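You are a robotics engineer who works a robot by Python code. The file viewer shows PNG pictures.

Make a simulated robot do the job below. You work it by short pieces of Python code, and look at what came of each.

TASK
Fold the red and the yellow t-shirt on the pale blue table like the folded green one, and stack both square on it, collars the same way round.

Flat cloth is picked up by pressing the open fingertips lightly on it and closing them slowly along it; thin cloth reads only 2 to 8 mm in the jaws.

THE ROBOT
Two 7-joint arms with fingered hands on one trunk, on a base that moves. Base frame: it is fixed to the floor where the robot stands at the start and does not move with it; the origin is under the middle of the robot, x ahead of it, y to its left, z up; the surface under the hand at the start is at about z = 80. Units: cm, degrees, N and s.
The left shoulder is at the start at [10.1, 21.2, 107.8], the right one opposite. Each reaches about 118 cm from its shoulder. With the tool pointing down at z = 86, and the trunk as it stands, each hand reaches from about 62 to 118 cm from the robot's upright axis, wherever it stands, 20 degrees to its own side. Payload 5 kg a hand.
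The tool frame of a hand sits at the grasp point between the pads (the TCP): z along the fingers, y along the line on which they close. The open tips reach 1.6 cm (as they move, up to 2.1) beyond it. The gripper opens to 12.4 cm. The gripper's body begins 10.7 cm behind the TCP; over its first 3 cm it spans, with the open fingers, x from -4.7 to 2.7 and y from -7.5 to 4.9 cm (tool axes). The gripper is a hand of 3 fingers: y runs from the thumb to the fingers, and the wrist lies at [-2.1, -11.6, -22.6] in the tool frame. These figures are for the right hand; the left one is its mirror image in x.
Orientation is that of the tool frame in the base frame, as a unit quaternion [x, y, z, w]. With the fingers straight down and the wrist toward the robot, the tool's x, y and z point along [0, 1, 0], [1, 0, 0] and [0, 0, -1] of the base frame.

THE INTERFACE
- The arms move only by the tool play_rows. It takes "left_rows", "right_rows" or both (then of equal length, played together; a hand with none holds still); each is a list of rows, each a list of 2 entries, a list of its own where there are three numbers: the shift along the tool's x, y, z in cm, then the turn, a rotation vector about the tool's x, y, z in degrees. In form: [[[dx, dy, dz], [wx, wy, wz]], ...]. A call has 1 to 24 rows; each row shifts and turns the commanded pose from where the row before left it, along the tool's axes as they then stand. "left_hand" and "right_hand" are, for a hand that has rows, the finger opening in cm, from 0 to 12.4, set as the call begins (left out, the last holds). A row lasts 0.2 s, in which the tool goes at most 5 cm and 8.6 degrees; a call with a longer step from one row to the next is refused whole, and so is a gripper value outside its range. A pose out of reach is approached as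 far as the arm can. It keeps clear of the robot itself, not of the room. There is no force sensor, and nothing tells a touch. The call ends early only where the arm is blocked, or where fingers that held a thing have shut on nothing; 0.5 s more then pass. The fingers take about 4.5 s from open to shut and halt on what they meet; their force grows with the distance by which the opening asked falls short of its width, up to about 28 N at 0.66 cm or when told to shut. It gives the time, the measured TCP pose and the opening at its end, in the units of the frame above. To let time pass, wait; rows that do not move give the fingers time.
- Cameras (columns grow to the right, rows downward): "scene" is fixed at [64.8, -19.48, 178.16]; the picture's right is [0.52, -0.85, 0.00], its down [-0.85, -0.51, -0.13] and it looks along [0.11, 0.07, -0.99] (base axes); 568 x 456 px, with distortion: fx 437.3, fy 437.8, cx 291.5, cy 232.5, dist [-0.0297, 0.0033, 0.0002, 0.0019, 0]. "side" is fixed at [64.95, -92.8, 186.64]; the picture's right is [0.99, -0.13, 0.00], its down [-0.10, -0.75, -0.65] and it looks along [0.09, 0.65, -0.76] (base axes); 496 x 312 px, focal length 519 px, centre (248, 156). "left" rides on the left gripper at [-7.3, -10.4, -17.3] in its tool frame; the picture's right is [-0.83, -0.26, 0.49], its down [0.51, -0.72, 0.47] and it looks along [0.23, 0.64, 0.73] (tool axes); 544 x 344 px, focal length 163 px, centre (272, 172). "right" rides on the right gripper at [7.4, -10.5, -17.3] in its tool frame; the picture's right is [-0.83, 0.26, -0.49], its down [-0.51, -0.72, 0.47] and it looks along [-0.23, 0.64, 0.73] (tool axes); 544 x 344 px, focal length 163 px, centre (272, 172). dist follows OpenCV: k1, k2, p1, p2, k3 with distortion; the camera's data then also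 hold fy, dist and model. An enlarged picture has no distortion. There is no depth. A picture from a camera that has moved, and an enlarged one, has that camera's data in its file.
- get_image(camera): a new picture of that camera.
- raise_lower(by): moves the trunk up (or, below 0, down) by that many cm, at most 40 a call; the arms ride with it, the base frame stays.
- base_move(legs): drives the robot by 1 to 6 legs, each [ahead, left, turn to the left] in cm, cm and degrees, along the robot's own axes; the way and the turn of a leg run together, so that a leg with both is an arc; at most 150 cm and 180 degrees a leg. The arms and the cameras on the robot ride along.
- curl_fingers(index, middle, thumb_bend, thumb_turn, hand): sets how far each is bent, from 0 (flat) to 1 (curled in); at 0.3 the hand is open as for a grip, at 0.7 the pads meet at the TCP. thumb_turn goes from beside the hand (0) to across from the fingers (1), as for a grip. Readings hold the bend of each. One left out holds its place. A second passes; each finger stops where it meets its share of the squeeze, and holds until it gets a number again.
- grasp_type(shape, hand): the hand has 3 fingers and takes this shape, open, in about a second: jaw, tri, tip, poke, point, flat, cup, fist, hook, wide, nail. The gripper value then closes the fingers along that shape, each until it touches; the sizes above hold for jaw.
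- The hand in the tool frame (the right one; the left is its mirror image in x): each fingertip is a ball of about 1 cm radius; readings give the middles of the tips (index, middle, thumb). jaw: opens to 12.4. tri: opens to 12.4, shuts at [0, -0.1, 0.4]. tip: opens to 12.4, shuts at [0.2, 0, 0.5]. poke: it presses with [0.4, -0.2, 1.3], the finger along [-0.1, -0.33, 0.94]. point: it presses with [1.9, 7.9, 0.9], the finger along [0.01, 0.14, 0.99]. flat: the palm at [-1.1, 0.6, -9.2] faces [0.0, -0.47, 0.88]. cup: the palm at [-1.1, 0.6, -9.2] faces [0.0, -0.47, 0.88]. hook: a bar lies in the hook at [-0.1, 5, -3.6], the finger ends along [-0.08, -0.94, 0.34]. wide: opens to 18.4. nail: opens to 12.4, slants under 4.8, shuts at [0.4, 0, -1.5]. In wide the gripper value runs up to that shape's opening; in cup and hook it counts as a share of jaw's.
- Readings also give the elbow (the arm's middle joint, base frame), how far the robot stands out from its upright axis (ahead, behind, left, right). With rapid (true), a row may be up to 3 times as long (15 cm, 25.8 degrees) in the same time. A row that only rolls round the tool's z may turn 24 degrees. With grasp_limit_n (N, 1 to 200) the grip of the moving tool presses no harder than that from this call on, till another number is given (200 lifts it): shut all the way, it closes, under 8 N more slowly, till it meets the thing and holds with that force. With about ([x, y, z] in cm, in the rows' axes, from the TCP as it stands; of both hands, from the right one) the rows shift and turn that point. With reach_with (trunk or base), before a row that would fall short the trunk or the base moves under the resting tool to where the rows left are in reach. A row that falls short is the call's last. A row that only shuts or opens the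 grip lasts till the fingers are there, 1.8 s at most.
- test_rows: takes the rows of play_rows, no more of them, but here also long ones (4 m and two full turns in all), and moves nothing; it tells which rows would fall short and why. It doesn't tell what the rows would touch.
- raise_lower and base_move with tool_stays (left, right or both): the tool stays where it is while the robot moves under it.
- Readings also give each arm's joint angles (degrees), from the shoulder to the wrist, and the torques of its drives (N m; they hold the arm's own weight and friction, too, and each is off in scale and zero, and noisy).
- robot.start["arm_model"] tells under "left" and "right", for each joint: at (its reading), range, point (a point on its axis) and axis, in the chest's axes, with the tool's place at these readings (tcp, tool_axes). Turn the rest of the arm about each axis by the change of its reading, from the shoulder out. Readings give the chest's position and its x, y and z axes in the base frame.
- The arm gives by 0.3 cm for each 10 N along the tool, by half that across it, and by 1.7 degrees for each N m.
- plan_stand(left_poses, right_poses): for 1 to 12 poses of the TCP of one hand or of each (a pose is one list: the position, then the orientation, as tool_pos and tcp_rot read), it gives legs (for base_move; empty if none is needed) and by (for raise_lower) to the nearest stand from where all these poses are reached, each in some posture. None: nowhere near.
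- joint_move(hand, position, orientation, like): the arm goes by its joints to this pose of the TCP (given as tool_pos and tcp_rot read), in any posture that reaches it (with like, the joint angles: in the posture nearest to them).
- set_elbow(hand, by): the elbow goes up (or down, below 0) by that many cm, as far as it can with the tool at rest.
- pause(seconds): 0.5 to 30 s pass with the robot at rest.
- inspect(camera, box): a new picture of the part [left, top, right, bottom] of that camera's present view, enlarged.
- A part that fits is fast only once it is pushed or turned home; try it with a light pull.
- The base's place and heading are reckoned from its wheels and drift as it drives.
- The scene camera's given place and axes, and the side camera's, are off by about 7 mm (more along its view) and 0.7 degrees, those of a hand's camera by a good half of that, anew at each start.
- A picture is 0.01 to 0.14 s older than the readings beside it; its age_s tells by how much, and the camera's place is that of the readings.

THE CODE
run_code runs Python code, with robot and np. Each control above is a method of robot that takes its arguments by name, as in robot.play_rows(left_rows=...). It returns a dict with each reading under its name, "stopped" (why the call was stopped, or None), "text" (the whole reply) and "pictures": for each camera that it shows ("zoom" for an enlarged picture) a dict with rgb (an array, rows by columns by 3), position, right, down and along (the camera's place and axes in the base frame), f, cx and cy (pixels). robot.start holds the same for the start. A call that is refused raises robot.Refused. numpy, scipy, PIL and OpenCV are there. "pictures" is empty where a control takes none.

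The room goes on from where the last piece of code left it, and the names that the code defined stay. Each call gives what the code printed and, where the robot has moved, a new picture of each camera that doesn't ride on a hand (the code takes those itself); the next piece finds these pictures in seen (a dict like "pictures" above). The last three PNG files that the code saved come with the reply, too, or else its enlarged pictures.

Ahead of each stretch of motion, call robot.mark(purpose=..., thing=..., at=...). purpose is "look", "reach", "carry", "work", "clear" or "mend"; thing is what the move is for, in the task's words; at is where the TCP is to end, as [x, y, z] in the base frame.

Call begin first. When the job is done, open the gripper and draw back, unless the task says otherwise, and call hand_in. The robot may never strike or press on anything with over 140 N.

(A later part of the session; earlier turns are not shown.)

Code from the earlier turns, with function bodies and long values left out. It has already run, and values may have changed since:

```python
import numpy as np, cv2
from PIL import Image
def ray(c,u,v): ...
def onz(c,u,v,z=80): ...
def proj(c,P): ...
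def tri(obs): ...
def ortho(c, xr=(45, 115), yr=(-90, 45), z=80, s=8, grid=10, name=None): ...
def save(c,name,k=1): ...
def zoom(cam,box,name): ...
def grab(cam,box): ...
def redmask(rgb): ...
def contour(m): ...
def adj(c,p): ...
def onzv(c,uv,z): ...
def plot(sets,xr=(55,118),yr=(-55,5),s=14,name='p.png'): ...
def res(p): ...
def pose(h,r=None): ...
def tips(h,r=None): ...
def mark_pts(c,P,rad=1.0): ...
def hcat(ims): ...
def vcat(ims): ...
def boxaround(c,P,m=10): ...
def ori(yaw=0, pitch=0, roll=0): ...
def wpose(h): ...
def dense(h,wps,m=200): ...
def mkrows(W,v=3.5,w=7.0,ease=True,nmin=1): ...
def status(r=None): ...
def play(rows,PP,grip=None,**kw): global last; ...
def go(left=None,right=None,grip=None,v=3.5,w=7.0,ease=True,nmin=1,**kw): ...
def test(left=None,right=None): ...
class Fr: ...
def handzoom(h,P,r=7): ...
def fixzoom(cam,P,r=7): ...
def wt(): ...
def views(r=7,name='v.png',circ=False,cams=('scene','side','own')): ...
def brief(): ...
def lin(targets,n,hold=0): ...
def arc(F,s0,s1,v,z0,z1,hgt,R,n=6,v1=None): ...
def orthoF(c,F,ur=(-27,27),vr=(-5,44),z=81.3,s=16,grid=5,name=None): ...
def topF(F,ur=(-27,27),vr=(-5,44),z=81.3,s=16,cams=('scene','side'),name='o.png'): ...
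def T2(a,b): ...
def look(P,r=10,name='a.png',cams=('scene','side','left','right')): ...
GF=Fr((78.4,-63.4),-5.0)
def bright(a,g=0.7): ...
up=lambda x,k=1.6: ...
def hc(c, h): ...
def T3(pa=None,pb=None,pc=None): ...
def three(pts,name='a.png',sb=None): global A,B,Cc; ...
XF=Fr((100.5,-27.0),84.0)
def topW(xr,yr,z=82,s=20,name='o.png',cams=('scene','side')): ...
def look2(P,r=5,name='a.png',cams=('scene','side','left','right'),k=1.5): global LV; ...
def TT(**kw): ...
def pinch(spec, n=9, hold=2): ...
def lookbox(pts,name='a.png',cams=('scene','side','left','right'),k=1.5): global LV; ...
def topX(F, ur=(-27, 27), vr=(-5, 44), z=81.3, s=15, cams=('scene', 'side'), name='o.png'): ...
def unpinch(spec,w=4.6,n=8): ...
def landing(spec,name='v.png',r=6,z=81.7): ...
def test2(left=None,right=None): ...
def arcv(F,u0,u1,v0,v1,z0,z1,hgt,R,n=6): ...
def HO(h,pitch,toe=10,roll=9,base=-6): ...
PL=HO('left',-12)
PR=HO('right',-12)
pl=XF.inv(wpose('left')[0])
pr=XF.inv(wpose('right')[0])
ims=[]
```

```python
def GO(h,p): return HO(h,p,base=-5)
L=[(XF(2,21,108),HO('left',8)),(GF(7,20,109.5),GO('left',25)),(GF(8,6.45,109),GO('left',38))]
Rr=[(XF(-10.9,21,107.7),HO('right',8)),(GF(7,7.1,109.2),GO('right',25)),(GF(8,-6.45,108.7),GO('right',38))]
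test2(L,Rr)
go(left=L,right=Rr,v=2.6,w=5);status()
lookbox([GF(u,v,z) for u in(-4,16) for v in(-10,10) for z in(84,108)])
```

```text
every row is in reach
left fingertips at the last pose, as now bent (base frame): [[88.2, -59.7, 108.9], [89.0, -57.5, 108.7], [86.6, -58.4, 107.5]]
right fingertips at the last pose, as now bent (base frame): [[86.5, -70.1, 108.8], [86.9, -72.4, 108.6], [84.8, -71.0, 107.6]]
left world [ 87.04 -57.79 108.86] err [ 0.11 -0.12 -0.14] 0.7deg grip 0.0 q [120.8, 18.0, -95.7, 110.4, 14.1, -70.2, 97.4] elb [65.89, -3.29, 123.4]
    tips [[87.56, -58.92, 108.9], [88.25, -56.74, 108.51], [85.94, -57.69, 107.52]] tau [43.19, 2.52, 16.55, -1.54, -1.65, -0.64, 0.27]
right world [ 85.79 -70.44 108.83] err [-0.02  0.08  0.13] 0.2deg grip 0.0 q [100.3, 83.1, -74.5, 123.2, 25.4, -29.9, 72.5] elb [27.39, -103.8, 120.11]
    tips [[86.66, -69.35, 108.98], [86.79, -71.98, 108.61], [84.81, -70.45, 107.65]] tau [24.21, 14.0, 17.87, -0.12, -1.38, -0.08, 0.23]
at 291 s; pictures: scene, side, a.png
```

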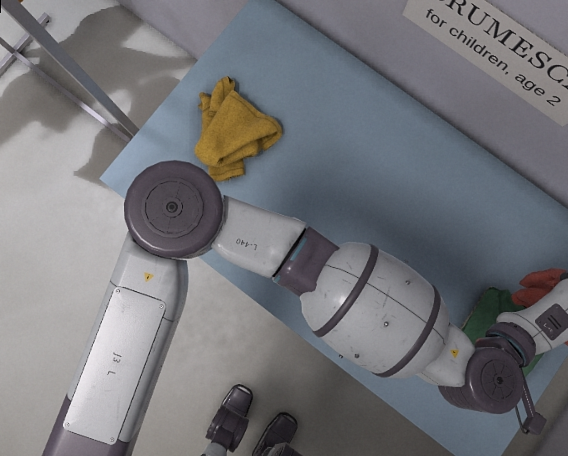

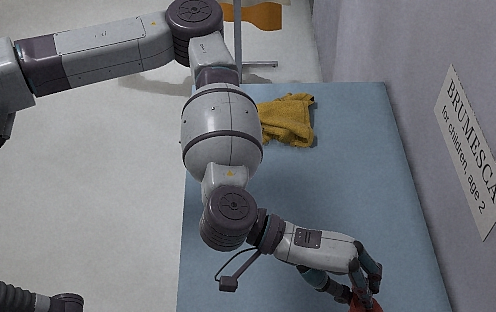

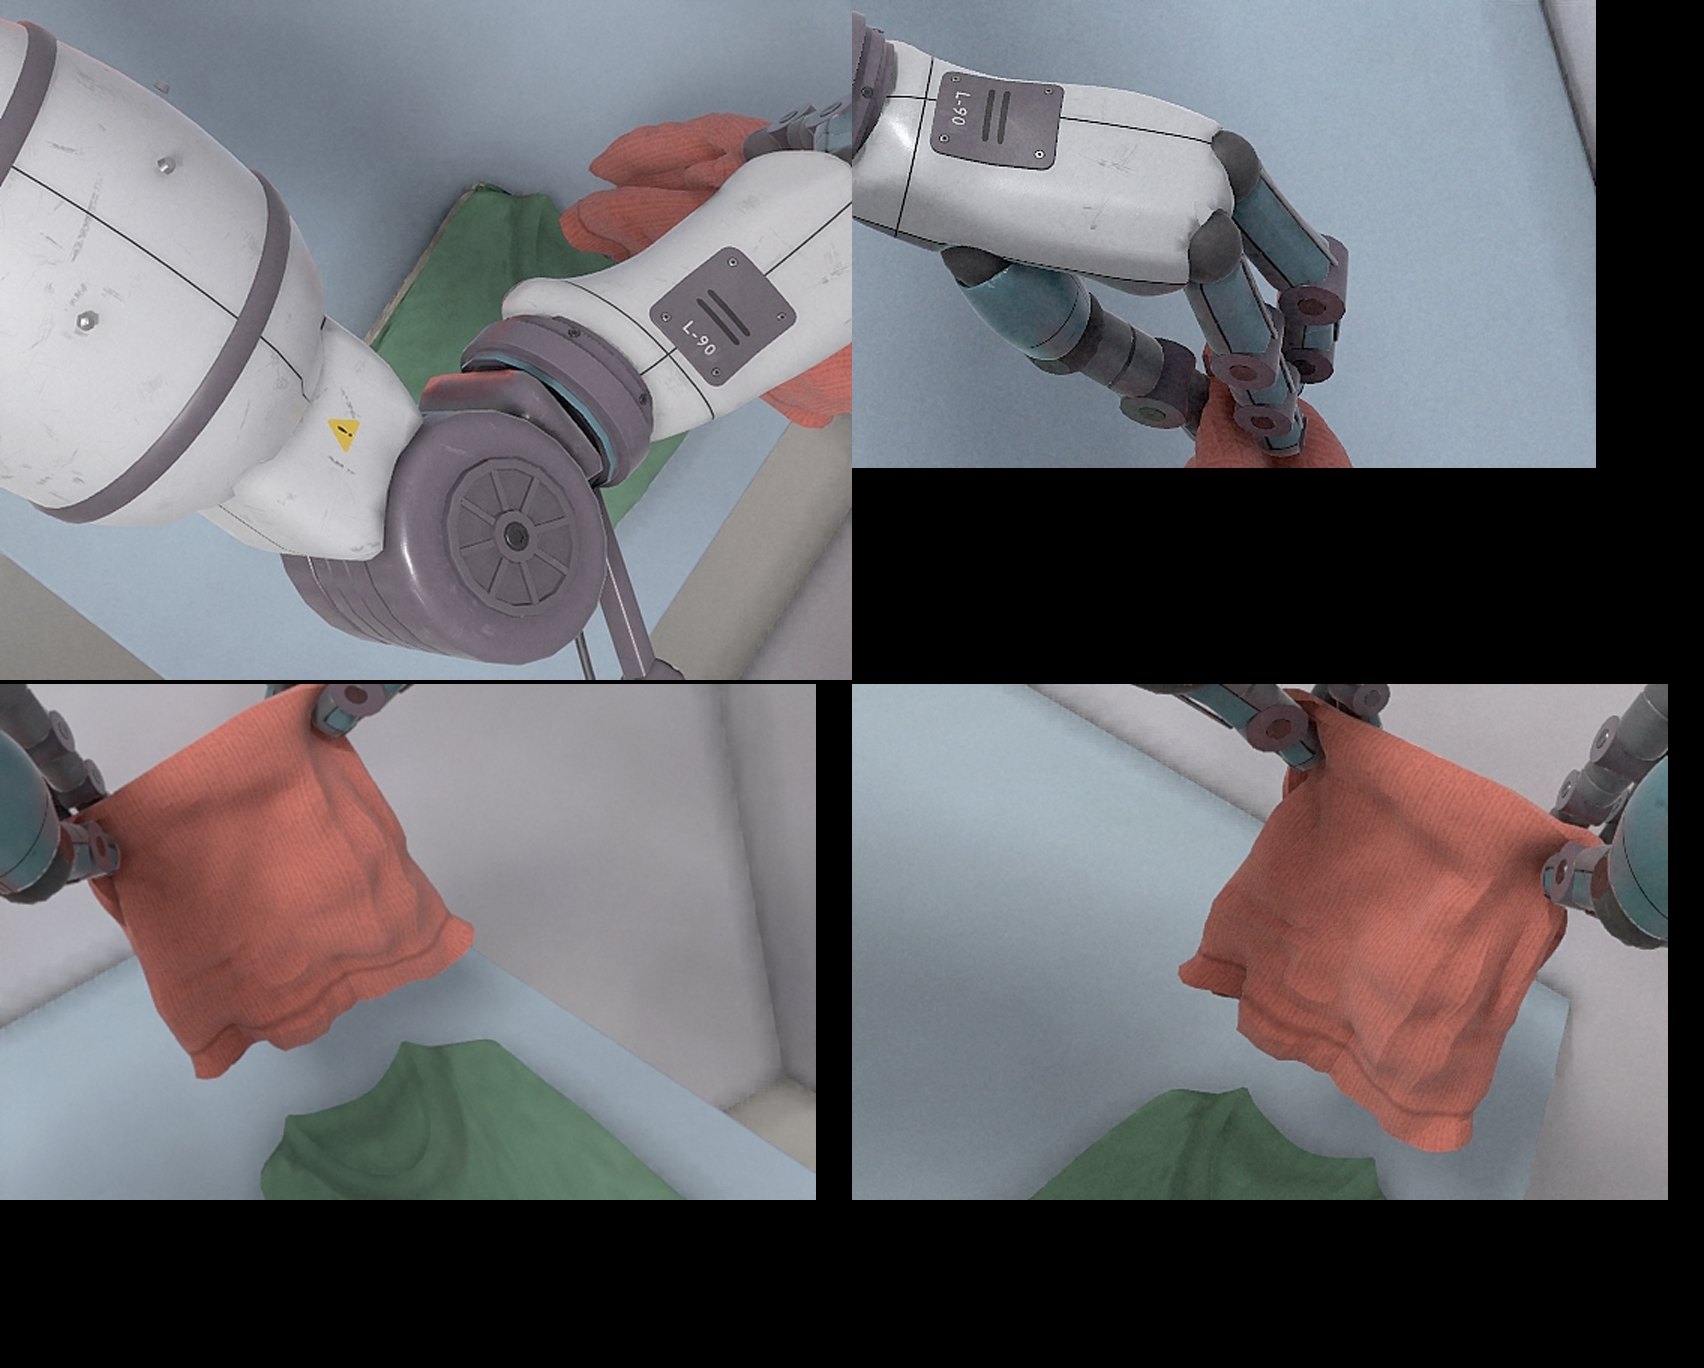

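```python
for nm,kw in dict(lc=dict(scene=(562,224),left=(199,1078),right=(1180,975)),lc2=dict(left=(199,1078),right=(1180,975)),rc=dict(left=(472,935),right=(1468,1148)),gl=dict(left=(288,1116),right=(1245,1088)),gr=dict(left=(405,1042),right=(1375,1159))).items():
    P,e=TT(**kw);print(nm,P,GF.inv(P),e)
V,offs,k=LV
for z in(88,90,92,94,96): 
    P=onz(V['scene'],590/k,168/k,z);print(z,GF.inv(P))
look2(GF(10,7,96),r=7,cams=('scene','left'))
```

```text
lc [84.5, -56.4, 94.9] [5.46669746 7.50501292] [[1.0, 4.4], [-1.3, 14.8], [15.8, -9.1]]
lc2 [82.5, -57.1, 97.2] [3.53531708 6.63336514] [[7.3, 11.1], [8.0, -11.1]]
rc [82.0, -71.8, 95.7] [ 4.31840915 -8.05427479] [[8.5, 6.6], [3.2, -10.8]]
gl [85.7, -60.3, 87.7] [7.00203849 3.72444049] [[6.1, 8.4], [5.4, -9.2]]
gr [85.5, -68.6, 87.3] [ 7.52619222 -4.56140666] [[7.2, 7.1], [3.9, -9.9]]
88 [11.0748847   5.26544265]
90 [10.44182178  6.09243284]
92 [9.80875887 6.91942303]
94 [9.17569596 7.74641322]
96 [8.54263305 8.57340341]
at 291 s; pictures: a.png
```

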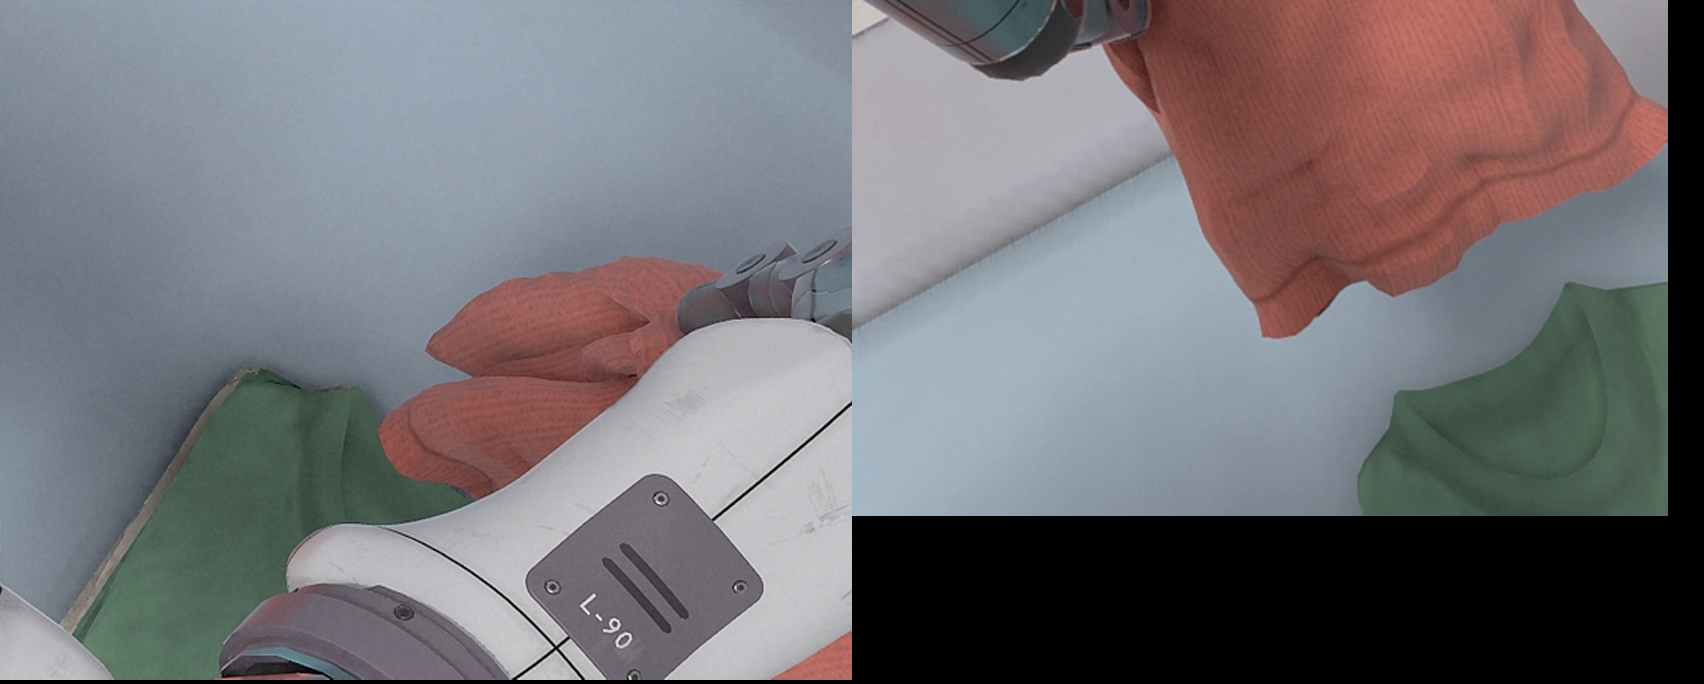

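```python
def two(F,path,hw=6.45,c=0.0,O=GO,dzr=-0.3):
    return dict(left=[(F(u,c+hw,z),O('left',p)) for u,z,p in path],right=[(F(u,c-hw,z+dzr),O('right',p)) for u,z,p in path])
W=two(GF,[(10.5,103,42),(9.8,99.5,45),(4.5,98.5,47),(-1,94.8,48)],c=0.1)
go(**W,v=2.0);status()
lookbox([GF(u,v,z) for u in(-10,14) for v in(-10,10) for z in(82,92)],cams=('scene','side','left','right'))
```

```text
left world [ 78.   -56.93  94.73] err [ 0.03 -0.14 -0.07] 0.4deg grip 0.0 q [105.8, 17.5, -105.9, 117.9, -17.3, -82.0, 106.4] elb [64.58, -3.61, 110.61]
    tips [[78.5, -58.06, 94.91], [79.26, -55.9, 94.55], [77.15, -56.9, 93.22]] tau [39.12, -0.24, 14.32, 3.23, -1.58, -1.01, 0.21]
right world [ 76.75 -69.6   94.67] err [-0.1   0.04  0.17] 0.5deg grip 0.0 q [69.0, 87.7, -71.3, 129.9, -45.0, -37.0, 126.6] elb [22.69, -104.31, 118.69]
    tips [[77.58, -68.51, 94.98], [77.77, -71.14, 94.61], [76.08, -69.54, 93.38]] tau [16.67, 27.5, 14.63, 3.71, -1.2, -1.55, 0.2]
side no view
at 294 s; pictures: scene, side, a.png
```

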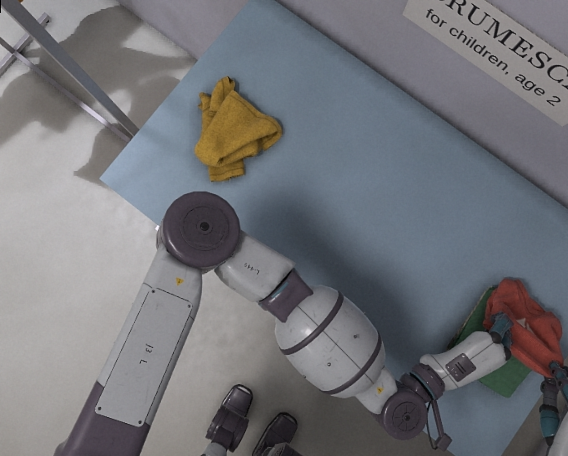

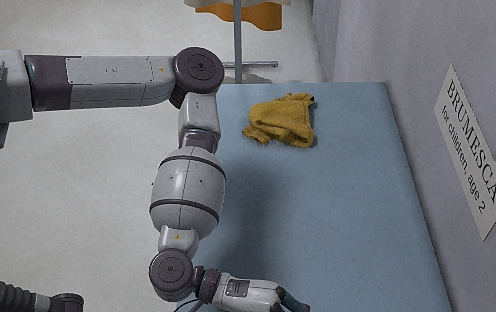

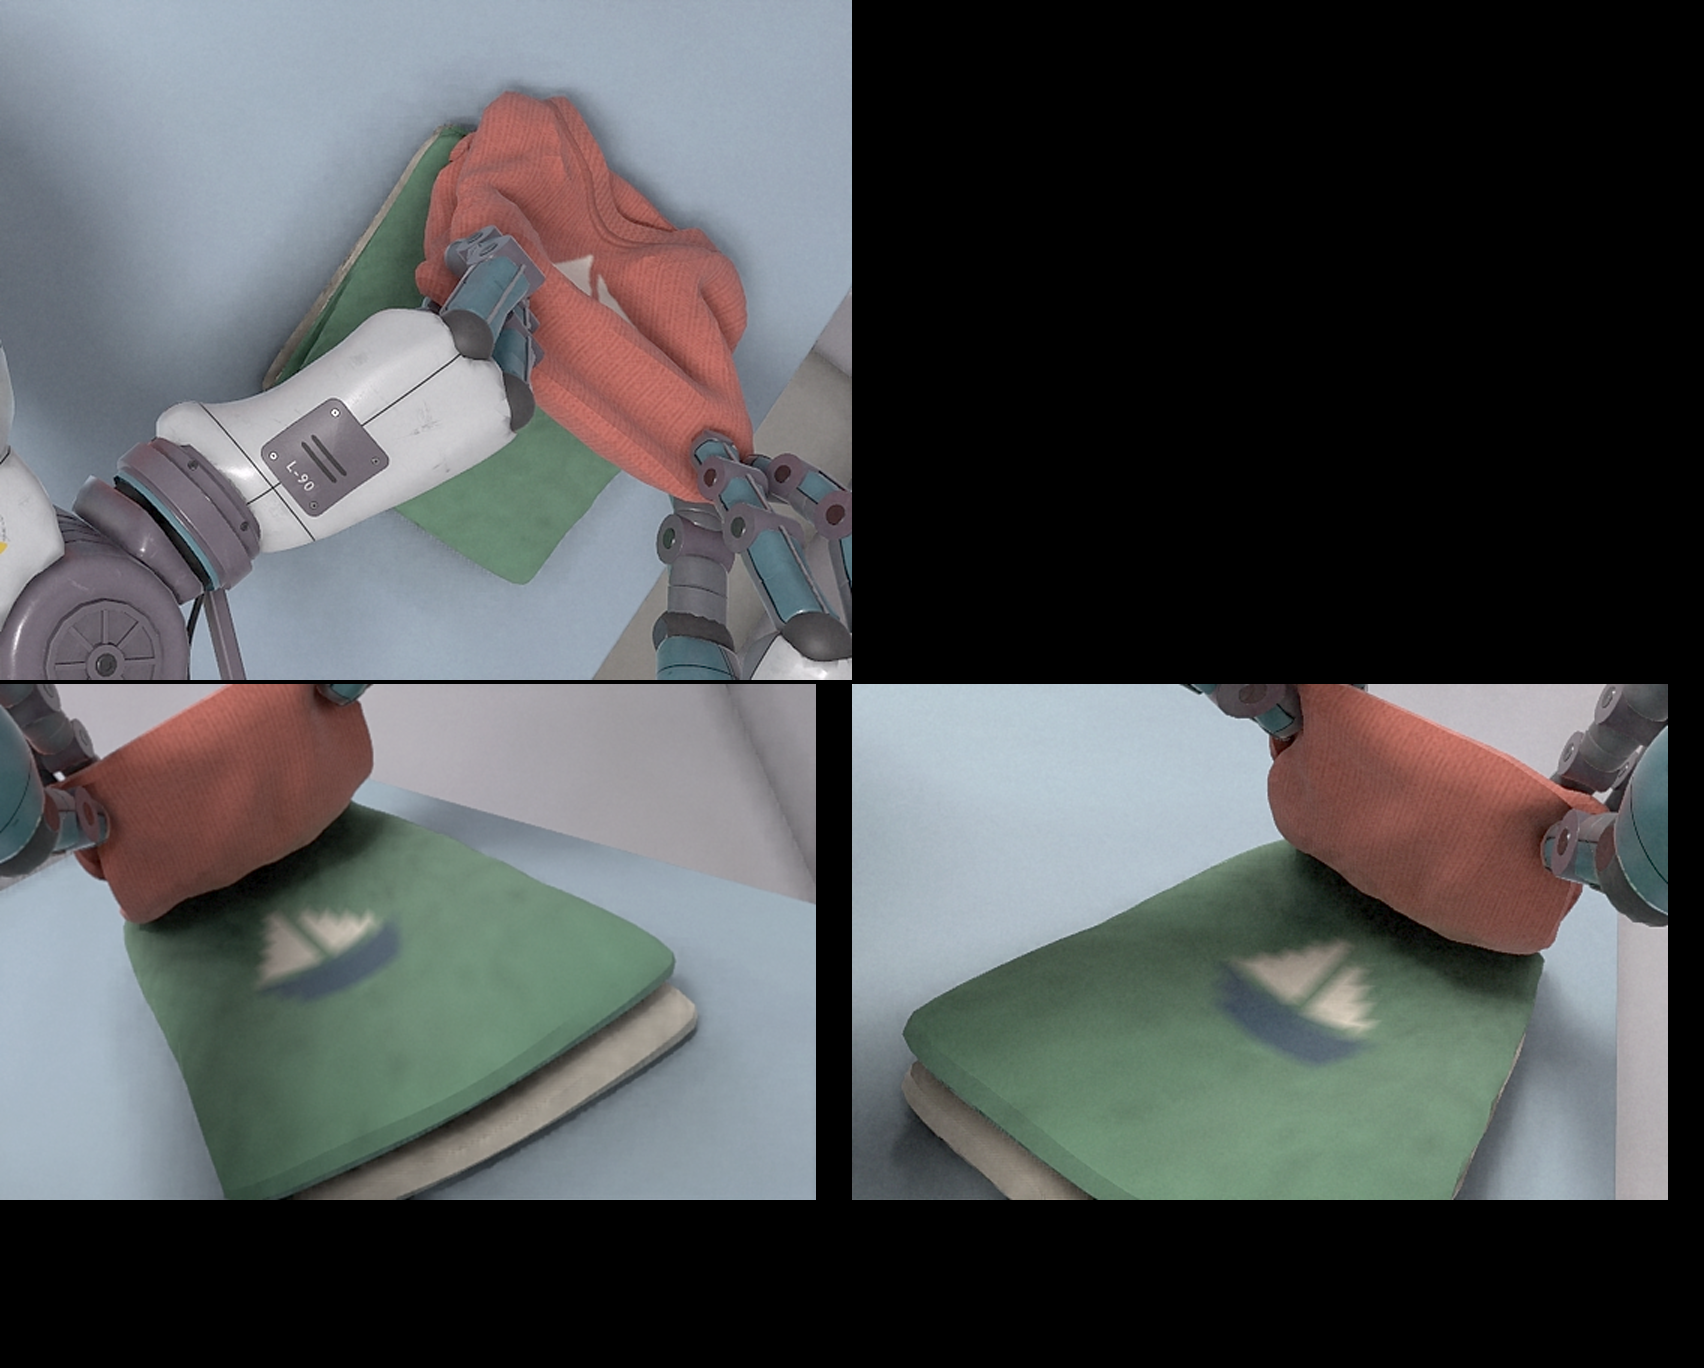

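```python
W=two(GF,[(-5.0,90.8,48),(-7.5,88.6,48)],c=0.3)
go(**W,v=1.6);status()
lookbox([GF(u,v,z) for u in(-10,14) for v in(-10,10) for z in(82,90)],cams=('scene','side','left','right'))
topF(GF,(-16,16),(-16,16),z=85.5,s=22,cams=('scene',))
```

```text
left world [ 71.58 -56.08  88.48] err [ 0.06 -0.06 -0.12] 0.5deg grip 0.0 q [99.7, 16.5, -111.4, 120.5, -25.4, -88.6, 107.9] elb [63.2, -4.3, 105.8]
    tips [[72.08, -57.2, 88.66], [72.84, -55.05, 88.3], [70.73, -56.05, 86.97]] tau [36.23, -0.85, 12.94, 5.65, -1.51, -1.01, 0.23]
right world [ 70.28 -68.83  88.51] err [-0.11  0.04  0.21] 0.5deg grip 0.0 q [61.8, 88.5, -77.4, 131.9, -59.4, -45.7, 134.4] elb [21.71, -104.42, 118.59]
    tips [[71.11, -67.74, 88.82], [71.3, -70.37, 88.45], [69.61, -68.77, 87.22]] tau [14.72, 30.84, 13.19, 5.34, -1.24, -1.72, 0.28]
side no view
at 296 s; pictures: scene, side, a.png, o.png
```

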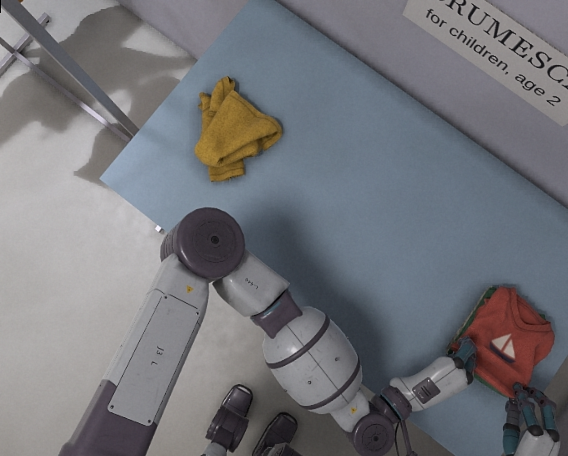

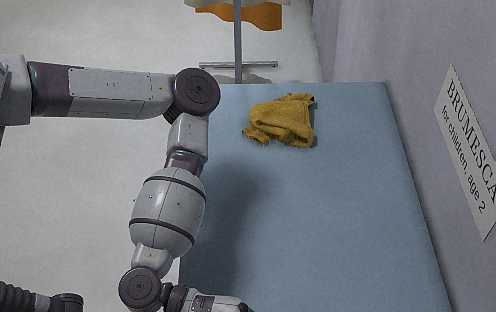

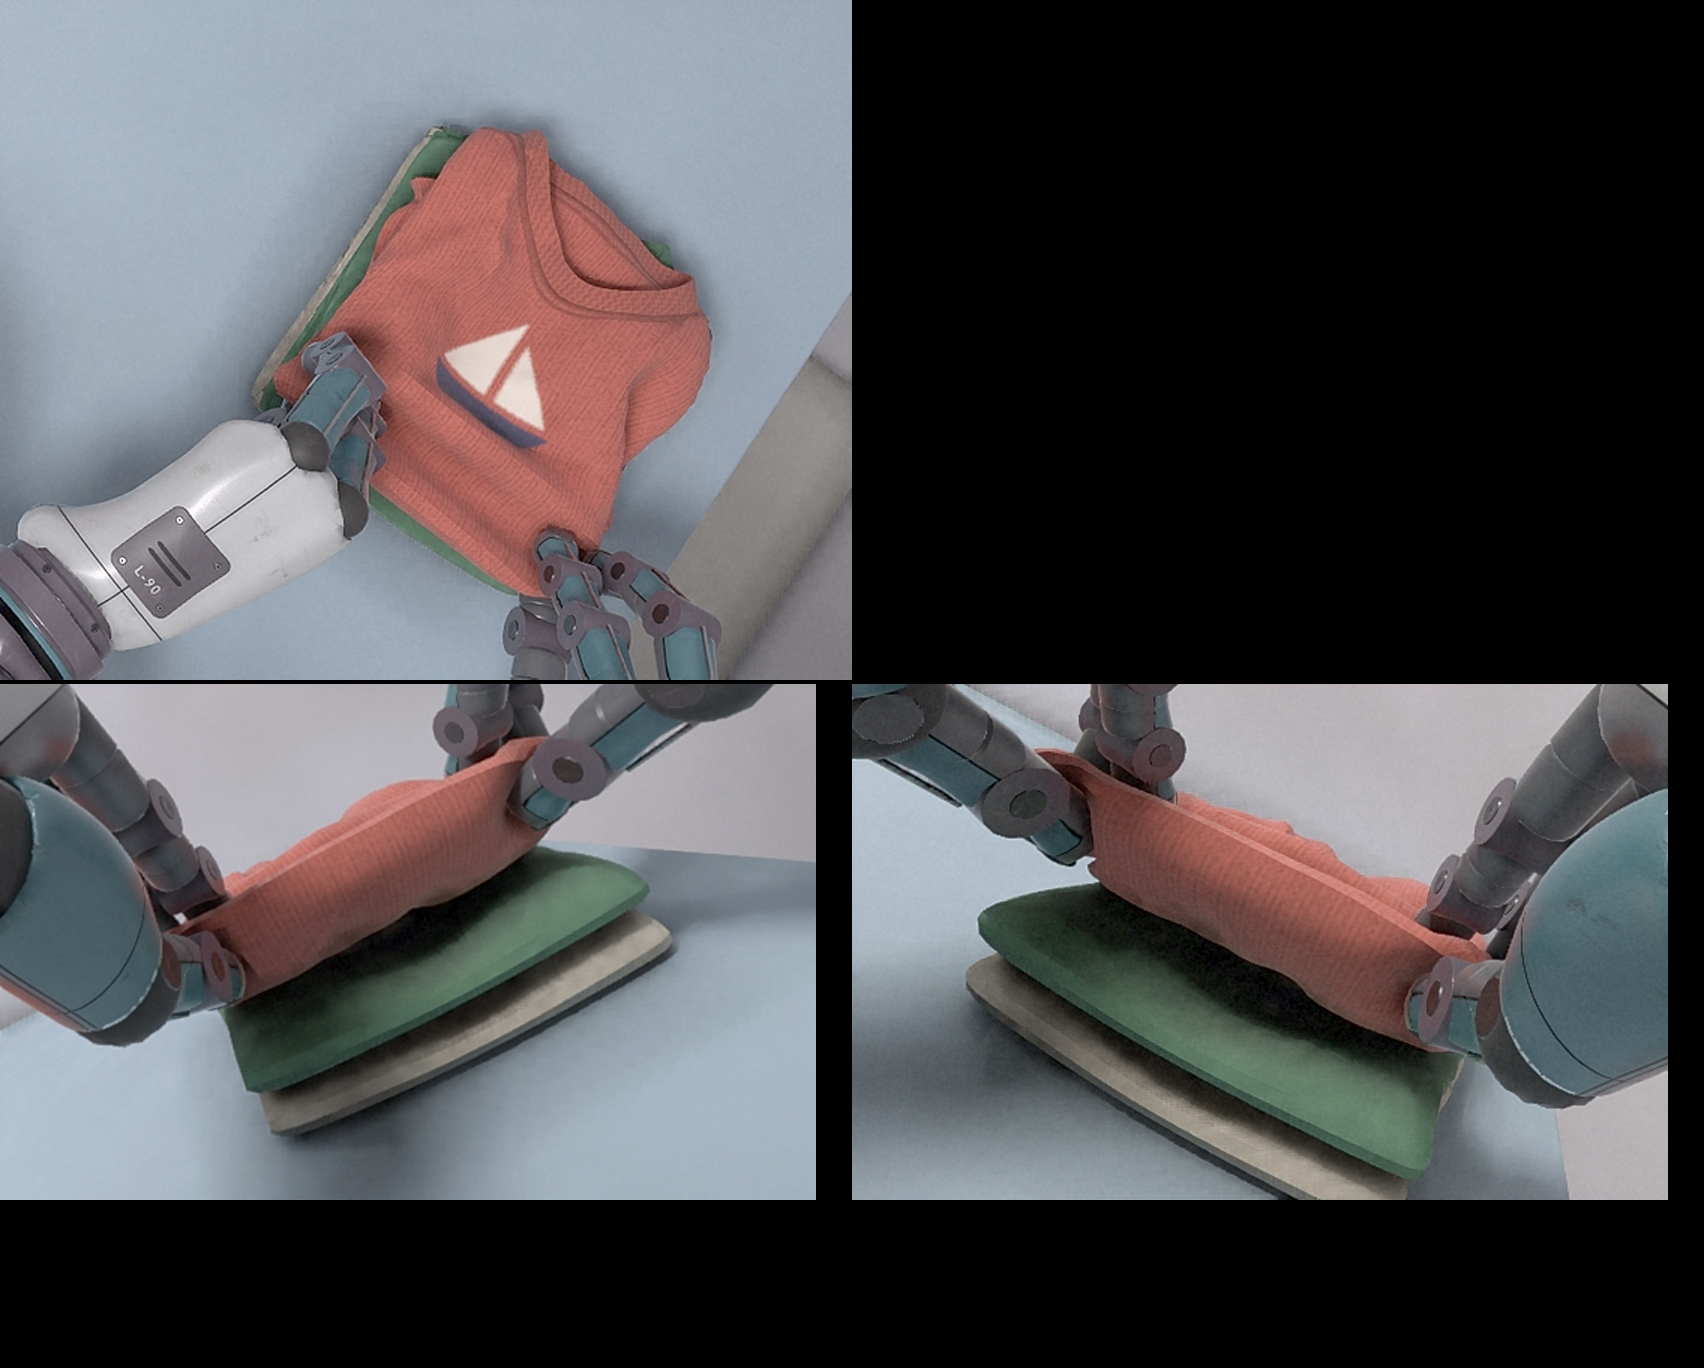

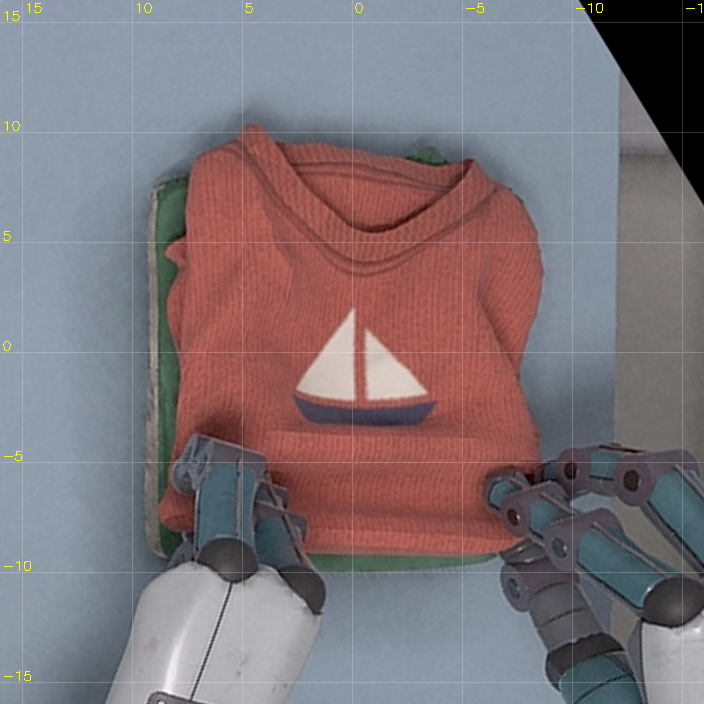

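```python
W=two(GF,[(-7.8,87.3,48)],c=0.0)
go(**W,v=1.2)
robot.mark(purpose="clear",thing="red t-shirt on the pile",at=list(map(float,GF(-14,8,95))))
play(*lin({'left':(GF(-7.6,6.45,87.8),GO('left',48)),'right':(GF(-7.6,-6.45,87.5),GO('right',48))},7),grip={'left':3.4,'right':3.4})
W=two(GF,[(-12.5,88.3,46),(-15.5,92,40)],c=0.0)
go(**W,v=2.0);status()
lookbox([GF(u,v,z) for u in(-11,12) for v in(-10,10) for z in(81,90)],cams=('scene','side','left','right'))
topF(GF,(-16,16),(-16,16),z=86.5,s=22,cams=('scene',))
```

```text
left world [ 63.57 -55.7   91.83] err [ 0.05 -0.08 -0.17] 0.6deg grip 3.44 q [99.3, 14.9, -107.1, 131.5, -15.1, -97.7, 101.6] elb [63.51, -5.68, 105.48]
    tips [[65.63, -57.14, 93.22], [66.34, -54.93, 93.04], [61.7, -55.3, 89.7]] tau [34.83, -2.17, 12.33, 6.36, -1.81, -0.52, 0.27]
right world [ 62.29 -68.38  91.92] err [-0.11  0.09  0.22] 0.3deg grip 3.48 q [62.6, 99.9, -79.4, 143.7, -51.1, -43.2, 130.6] elb [16.32, -104.39, 126.4]
    tips [[64.58, -67.36, 93.36], [64.92, -69.67, 93.1], [60.33, -68.45, 89.92]] tau [9.79, 29.58, 10.94, 5.82, -1.55, -1.33, 0.25]
side no view
at 302 s; pictures: scene, side, a.png, o.png
```

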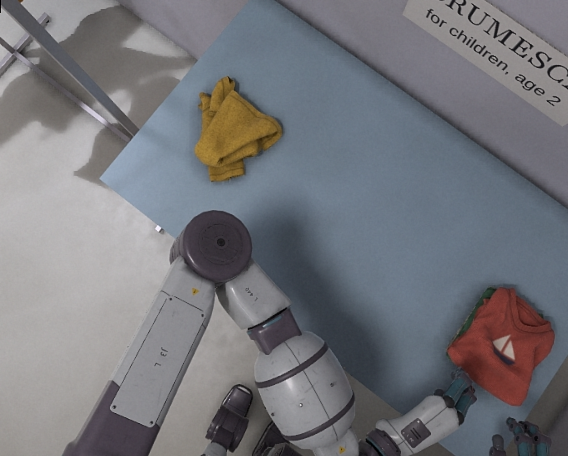

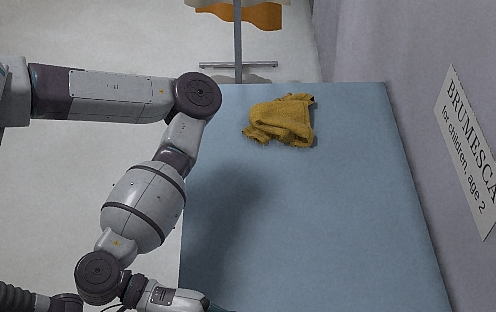

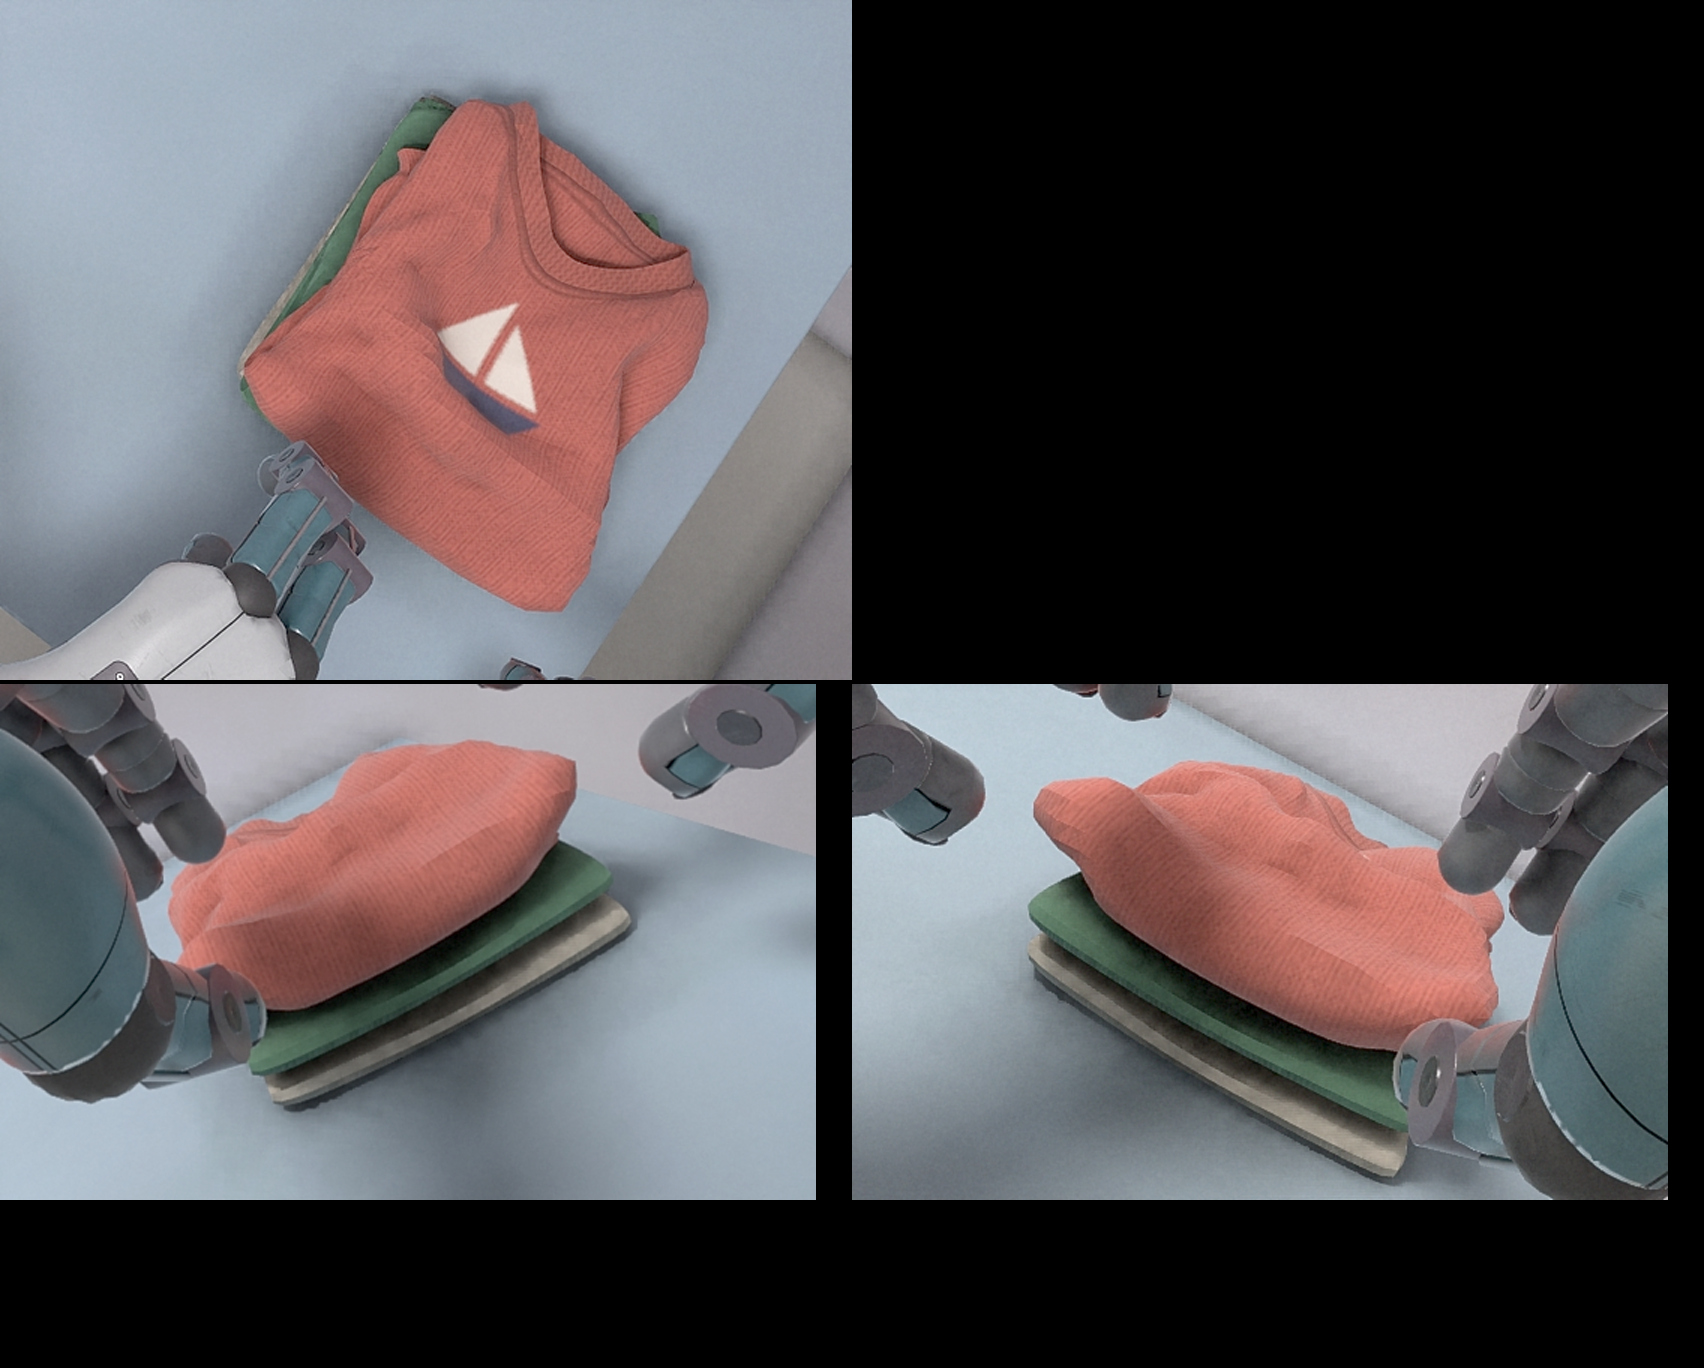

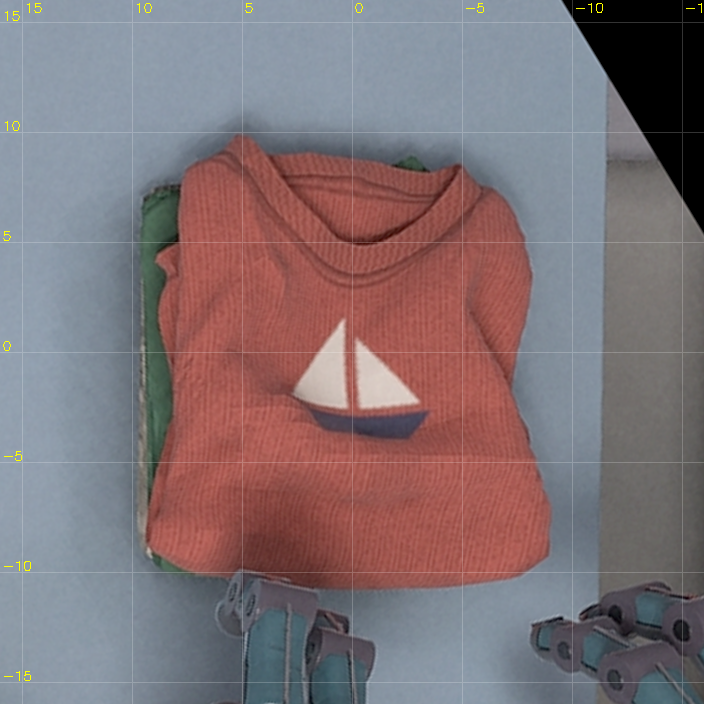

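```python
for nm,kw in dict(lc=dict(scene=(246,366),right=(1034,808)),rc=dict(scene=(566,607),left=(576,770)),gl=dict(scene=(241,385),right=(1029,912),left=(250,1068)),bl=dict(right=(1030,955),left=(272,1098)),gr=dict(left=(612,878),right=(1405,1128)),br=dict(left=(630,925),right=(1397,1176))).items():
    P,e=TT(**kw);print(nm,P,GF.inv(P),e)
ims=[]
for h in('left','right'):
    ims.append(cv2.resize(bright(robot.get_image(camera=h)['pictures'][h]['rgb']),None,fx=1.5,fy=1.5))
Image.fromarray(hcat(ims)).save('b.png')
```

```text
lc [70.4, -53.2, 86.5] [-8.85854616  9.46393998] [[-5.0, -0.1], [7.1, -0.4]]
rc [68.6, -70.9, 87.9] [-9.10903997 -8.32558651] [[1.0, 0.9], [-1.0, 1.1]]
gl [69.7, -54.9, 83.5] [-9.40771769  7.70939997] [[0.6, 3.1], [13.4, -4.2], [-4.8, 12.6]]
bl [68.0, -55.7, 83.0] [-11.03152408   6.76427945] [[4.5, -8.3], [5.2, 7.7]]
gr [66.5, -69.6, 84.2] [-11.3143513   -7.21356047] [[6.9, 6.9], [3.1, -9.8]]
br [68.0, -70.4, 81.4] [-9.75033466 -7.87978261] [[5.7, 5.8], [2.6, -8.1]]
at 302 s; pictures: b.png
```

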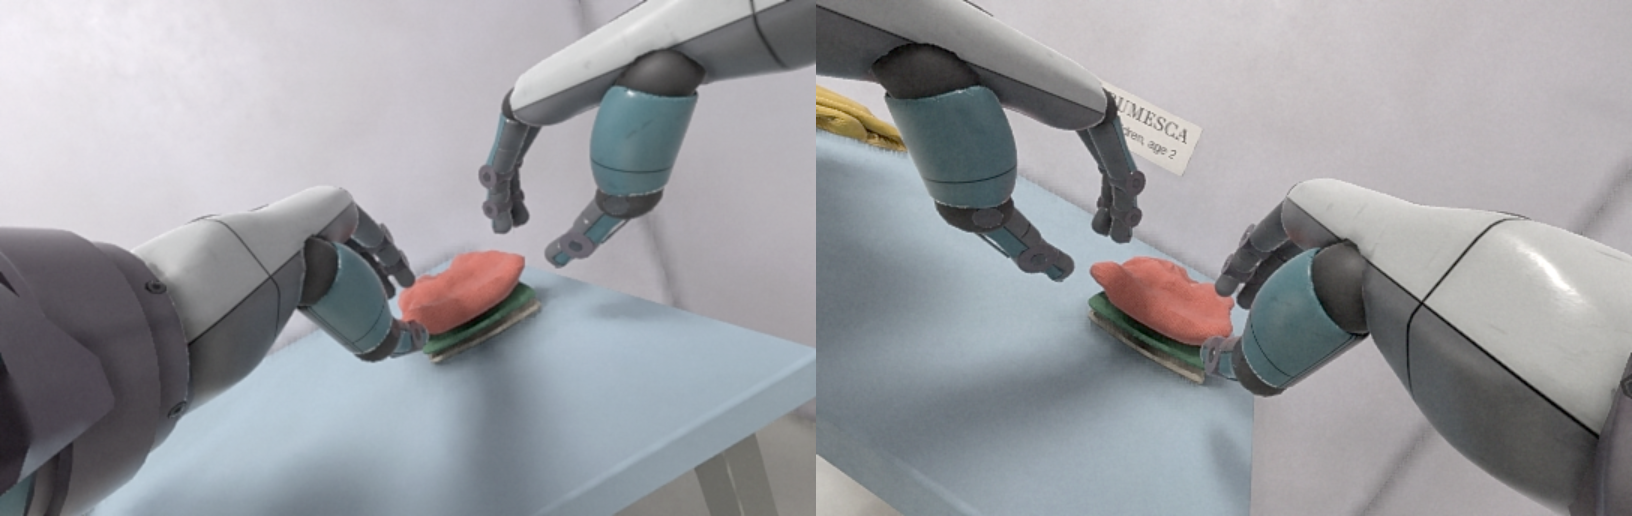

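```python
lookbox([np.array([x,y,z]) for x in(76,100) for y in(0,24) for z in(81,86)],cams=('scene','side'),k=1.5)
topW((72,104),(-4,28),z=83,s=25)
```

```text
at 302 s; pictures: a.png, o.png
```

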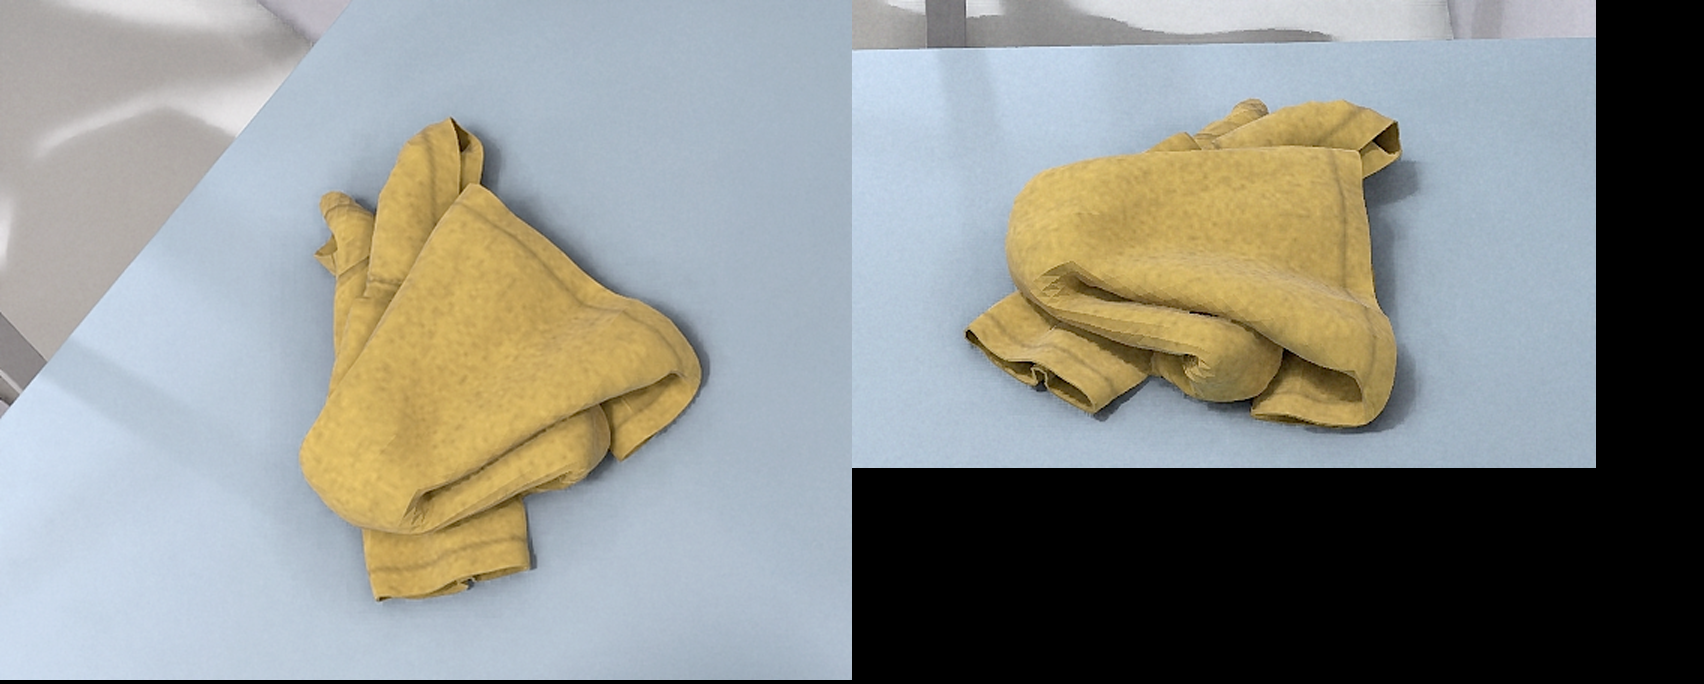

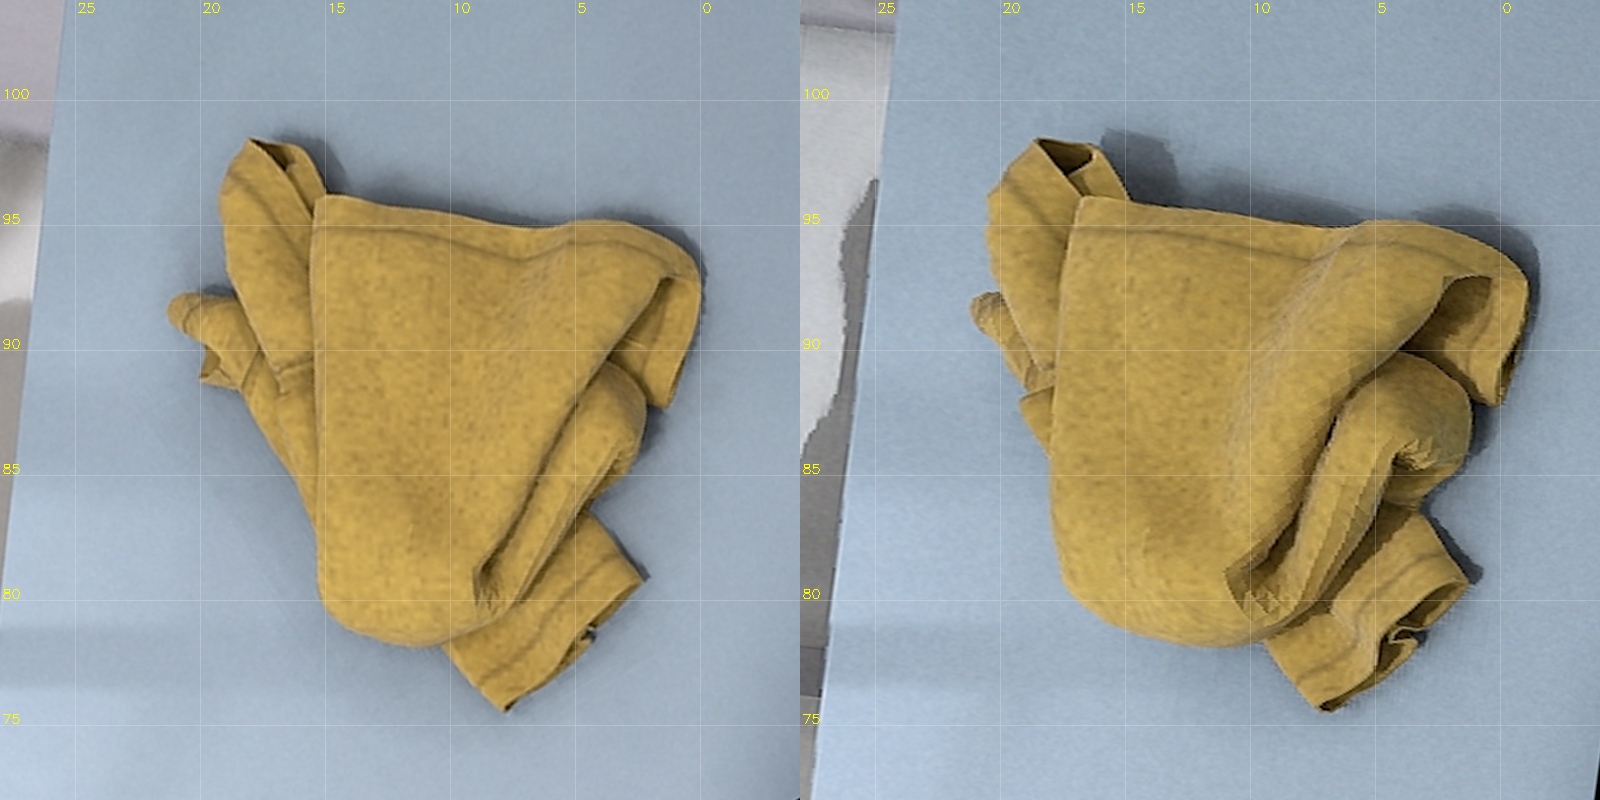

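```python
for nm,kw in dict(A=dict(scene=(476,184),side=(1358,151)),B=dict(scene=(622,461),side=(1252,417)),hemmid=dict(scene=(627,297),side=(1377,303)),fold=dict(scene=(678,373),side=(1356,374)),cuffT=dict(scene=(452,118),side=(1396,120)),cuffN1=dict(scene=(378,601),side=(965,333)),cuffN2=dict(scene=(531,568),side=(1095,413)),knob=dict(scene=(333,197),side=(1250,101)),crotch=dict(scene=(424,492),side=(1074,263)),seam=dict(scene=(368,292),side=(1188,133))).items():
    P,e=TT(**kw);print(nm,P,e)
look2(np.array([95,14,85]),r=6,cams=('scene','side'),name='a.png')
look2(np.array([90,2,82.5]),r=6,cams=('scene','side'),name='b.png')
look2(np.array([90,19,83]),r=5,cams=('scene','side'),name='c.png')
```

```text
A [95.4, 14.2, 85.3] [[0.2, -0.5], [-0.6, 0.3]]
B [88.2, 1.6, 81.2] [[0.1, -0.3], [-0.4, 0.2]]
hemmid [94.6, 5.1, 84.3] [[-0.3, 0.5], [0.5, -0.1]]
fold [92.7, 1.0, 84.1] [[0.1, -0.2], [-0.3, 0.2]]
cuffT [98.1, 17.5, 84.0] [[0.0, -0.2], [-0.3, 0.2]]
cuffN1 [75.7, 8.0, 81.9] [[0.1, -0.3], [-0.4, 0.2]]
cuffN2 [81.0, 2.5, 81.5] [[-0.1, 0.1], [0.1, 0.1]]
knob [91.6, 20.6, 83.4] [[-0.7, 1.4], [1.4, -0.4]]
crotch [80.8, 7.8, 86.0] [[-0.1, 0.1], [0.1, 0.1]]
seam [87.5, 15.2, 86.6] [[-1.0, 2.0], [2.1, -0.6]]
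at 302 s; pictures: a.png, b.png, c.png
```

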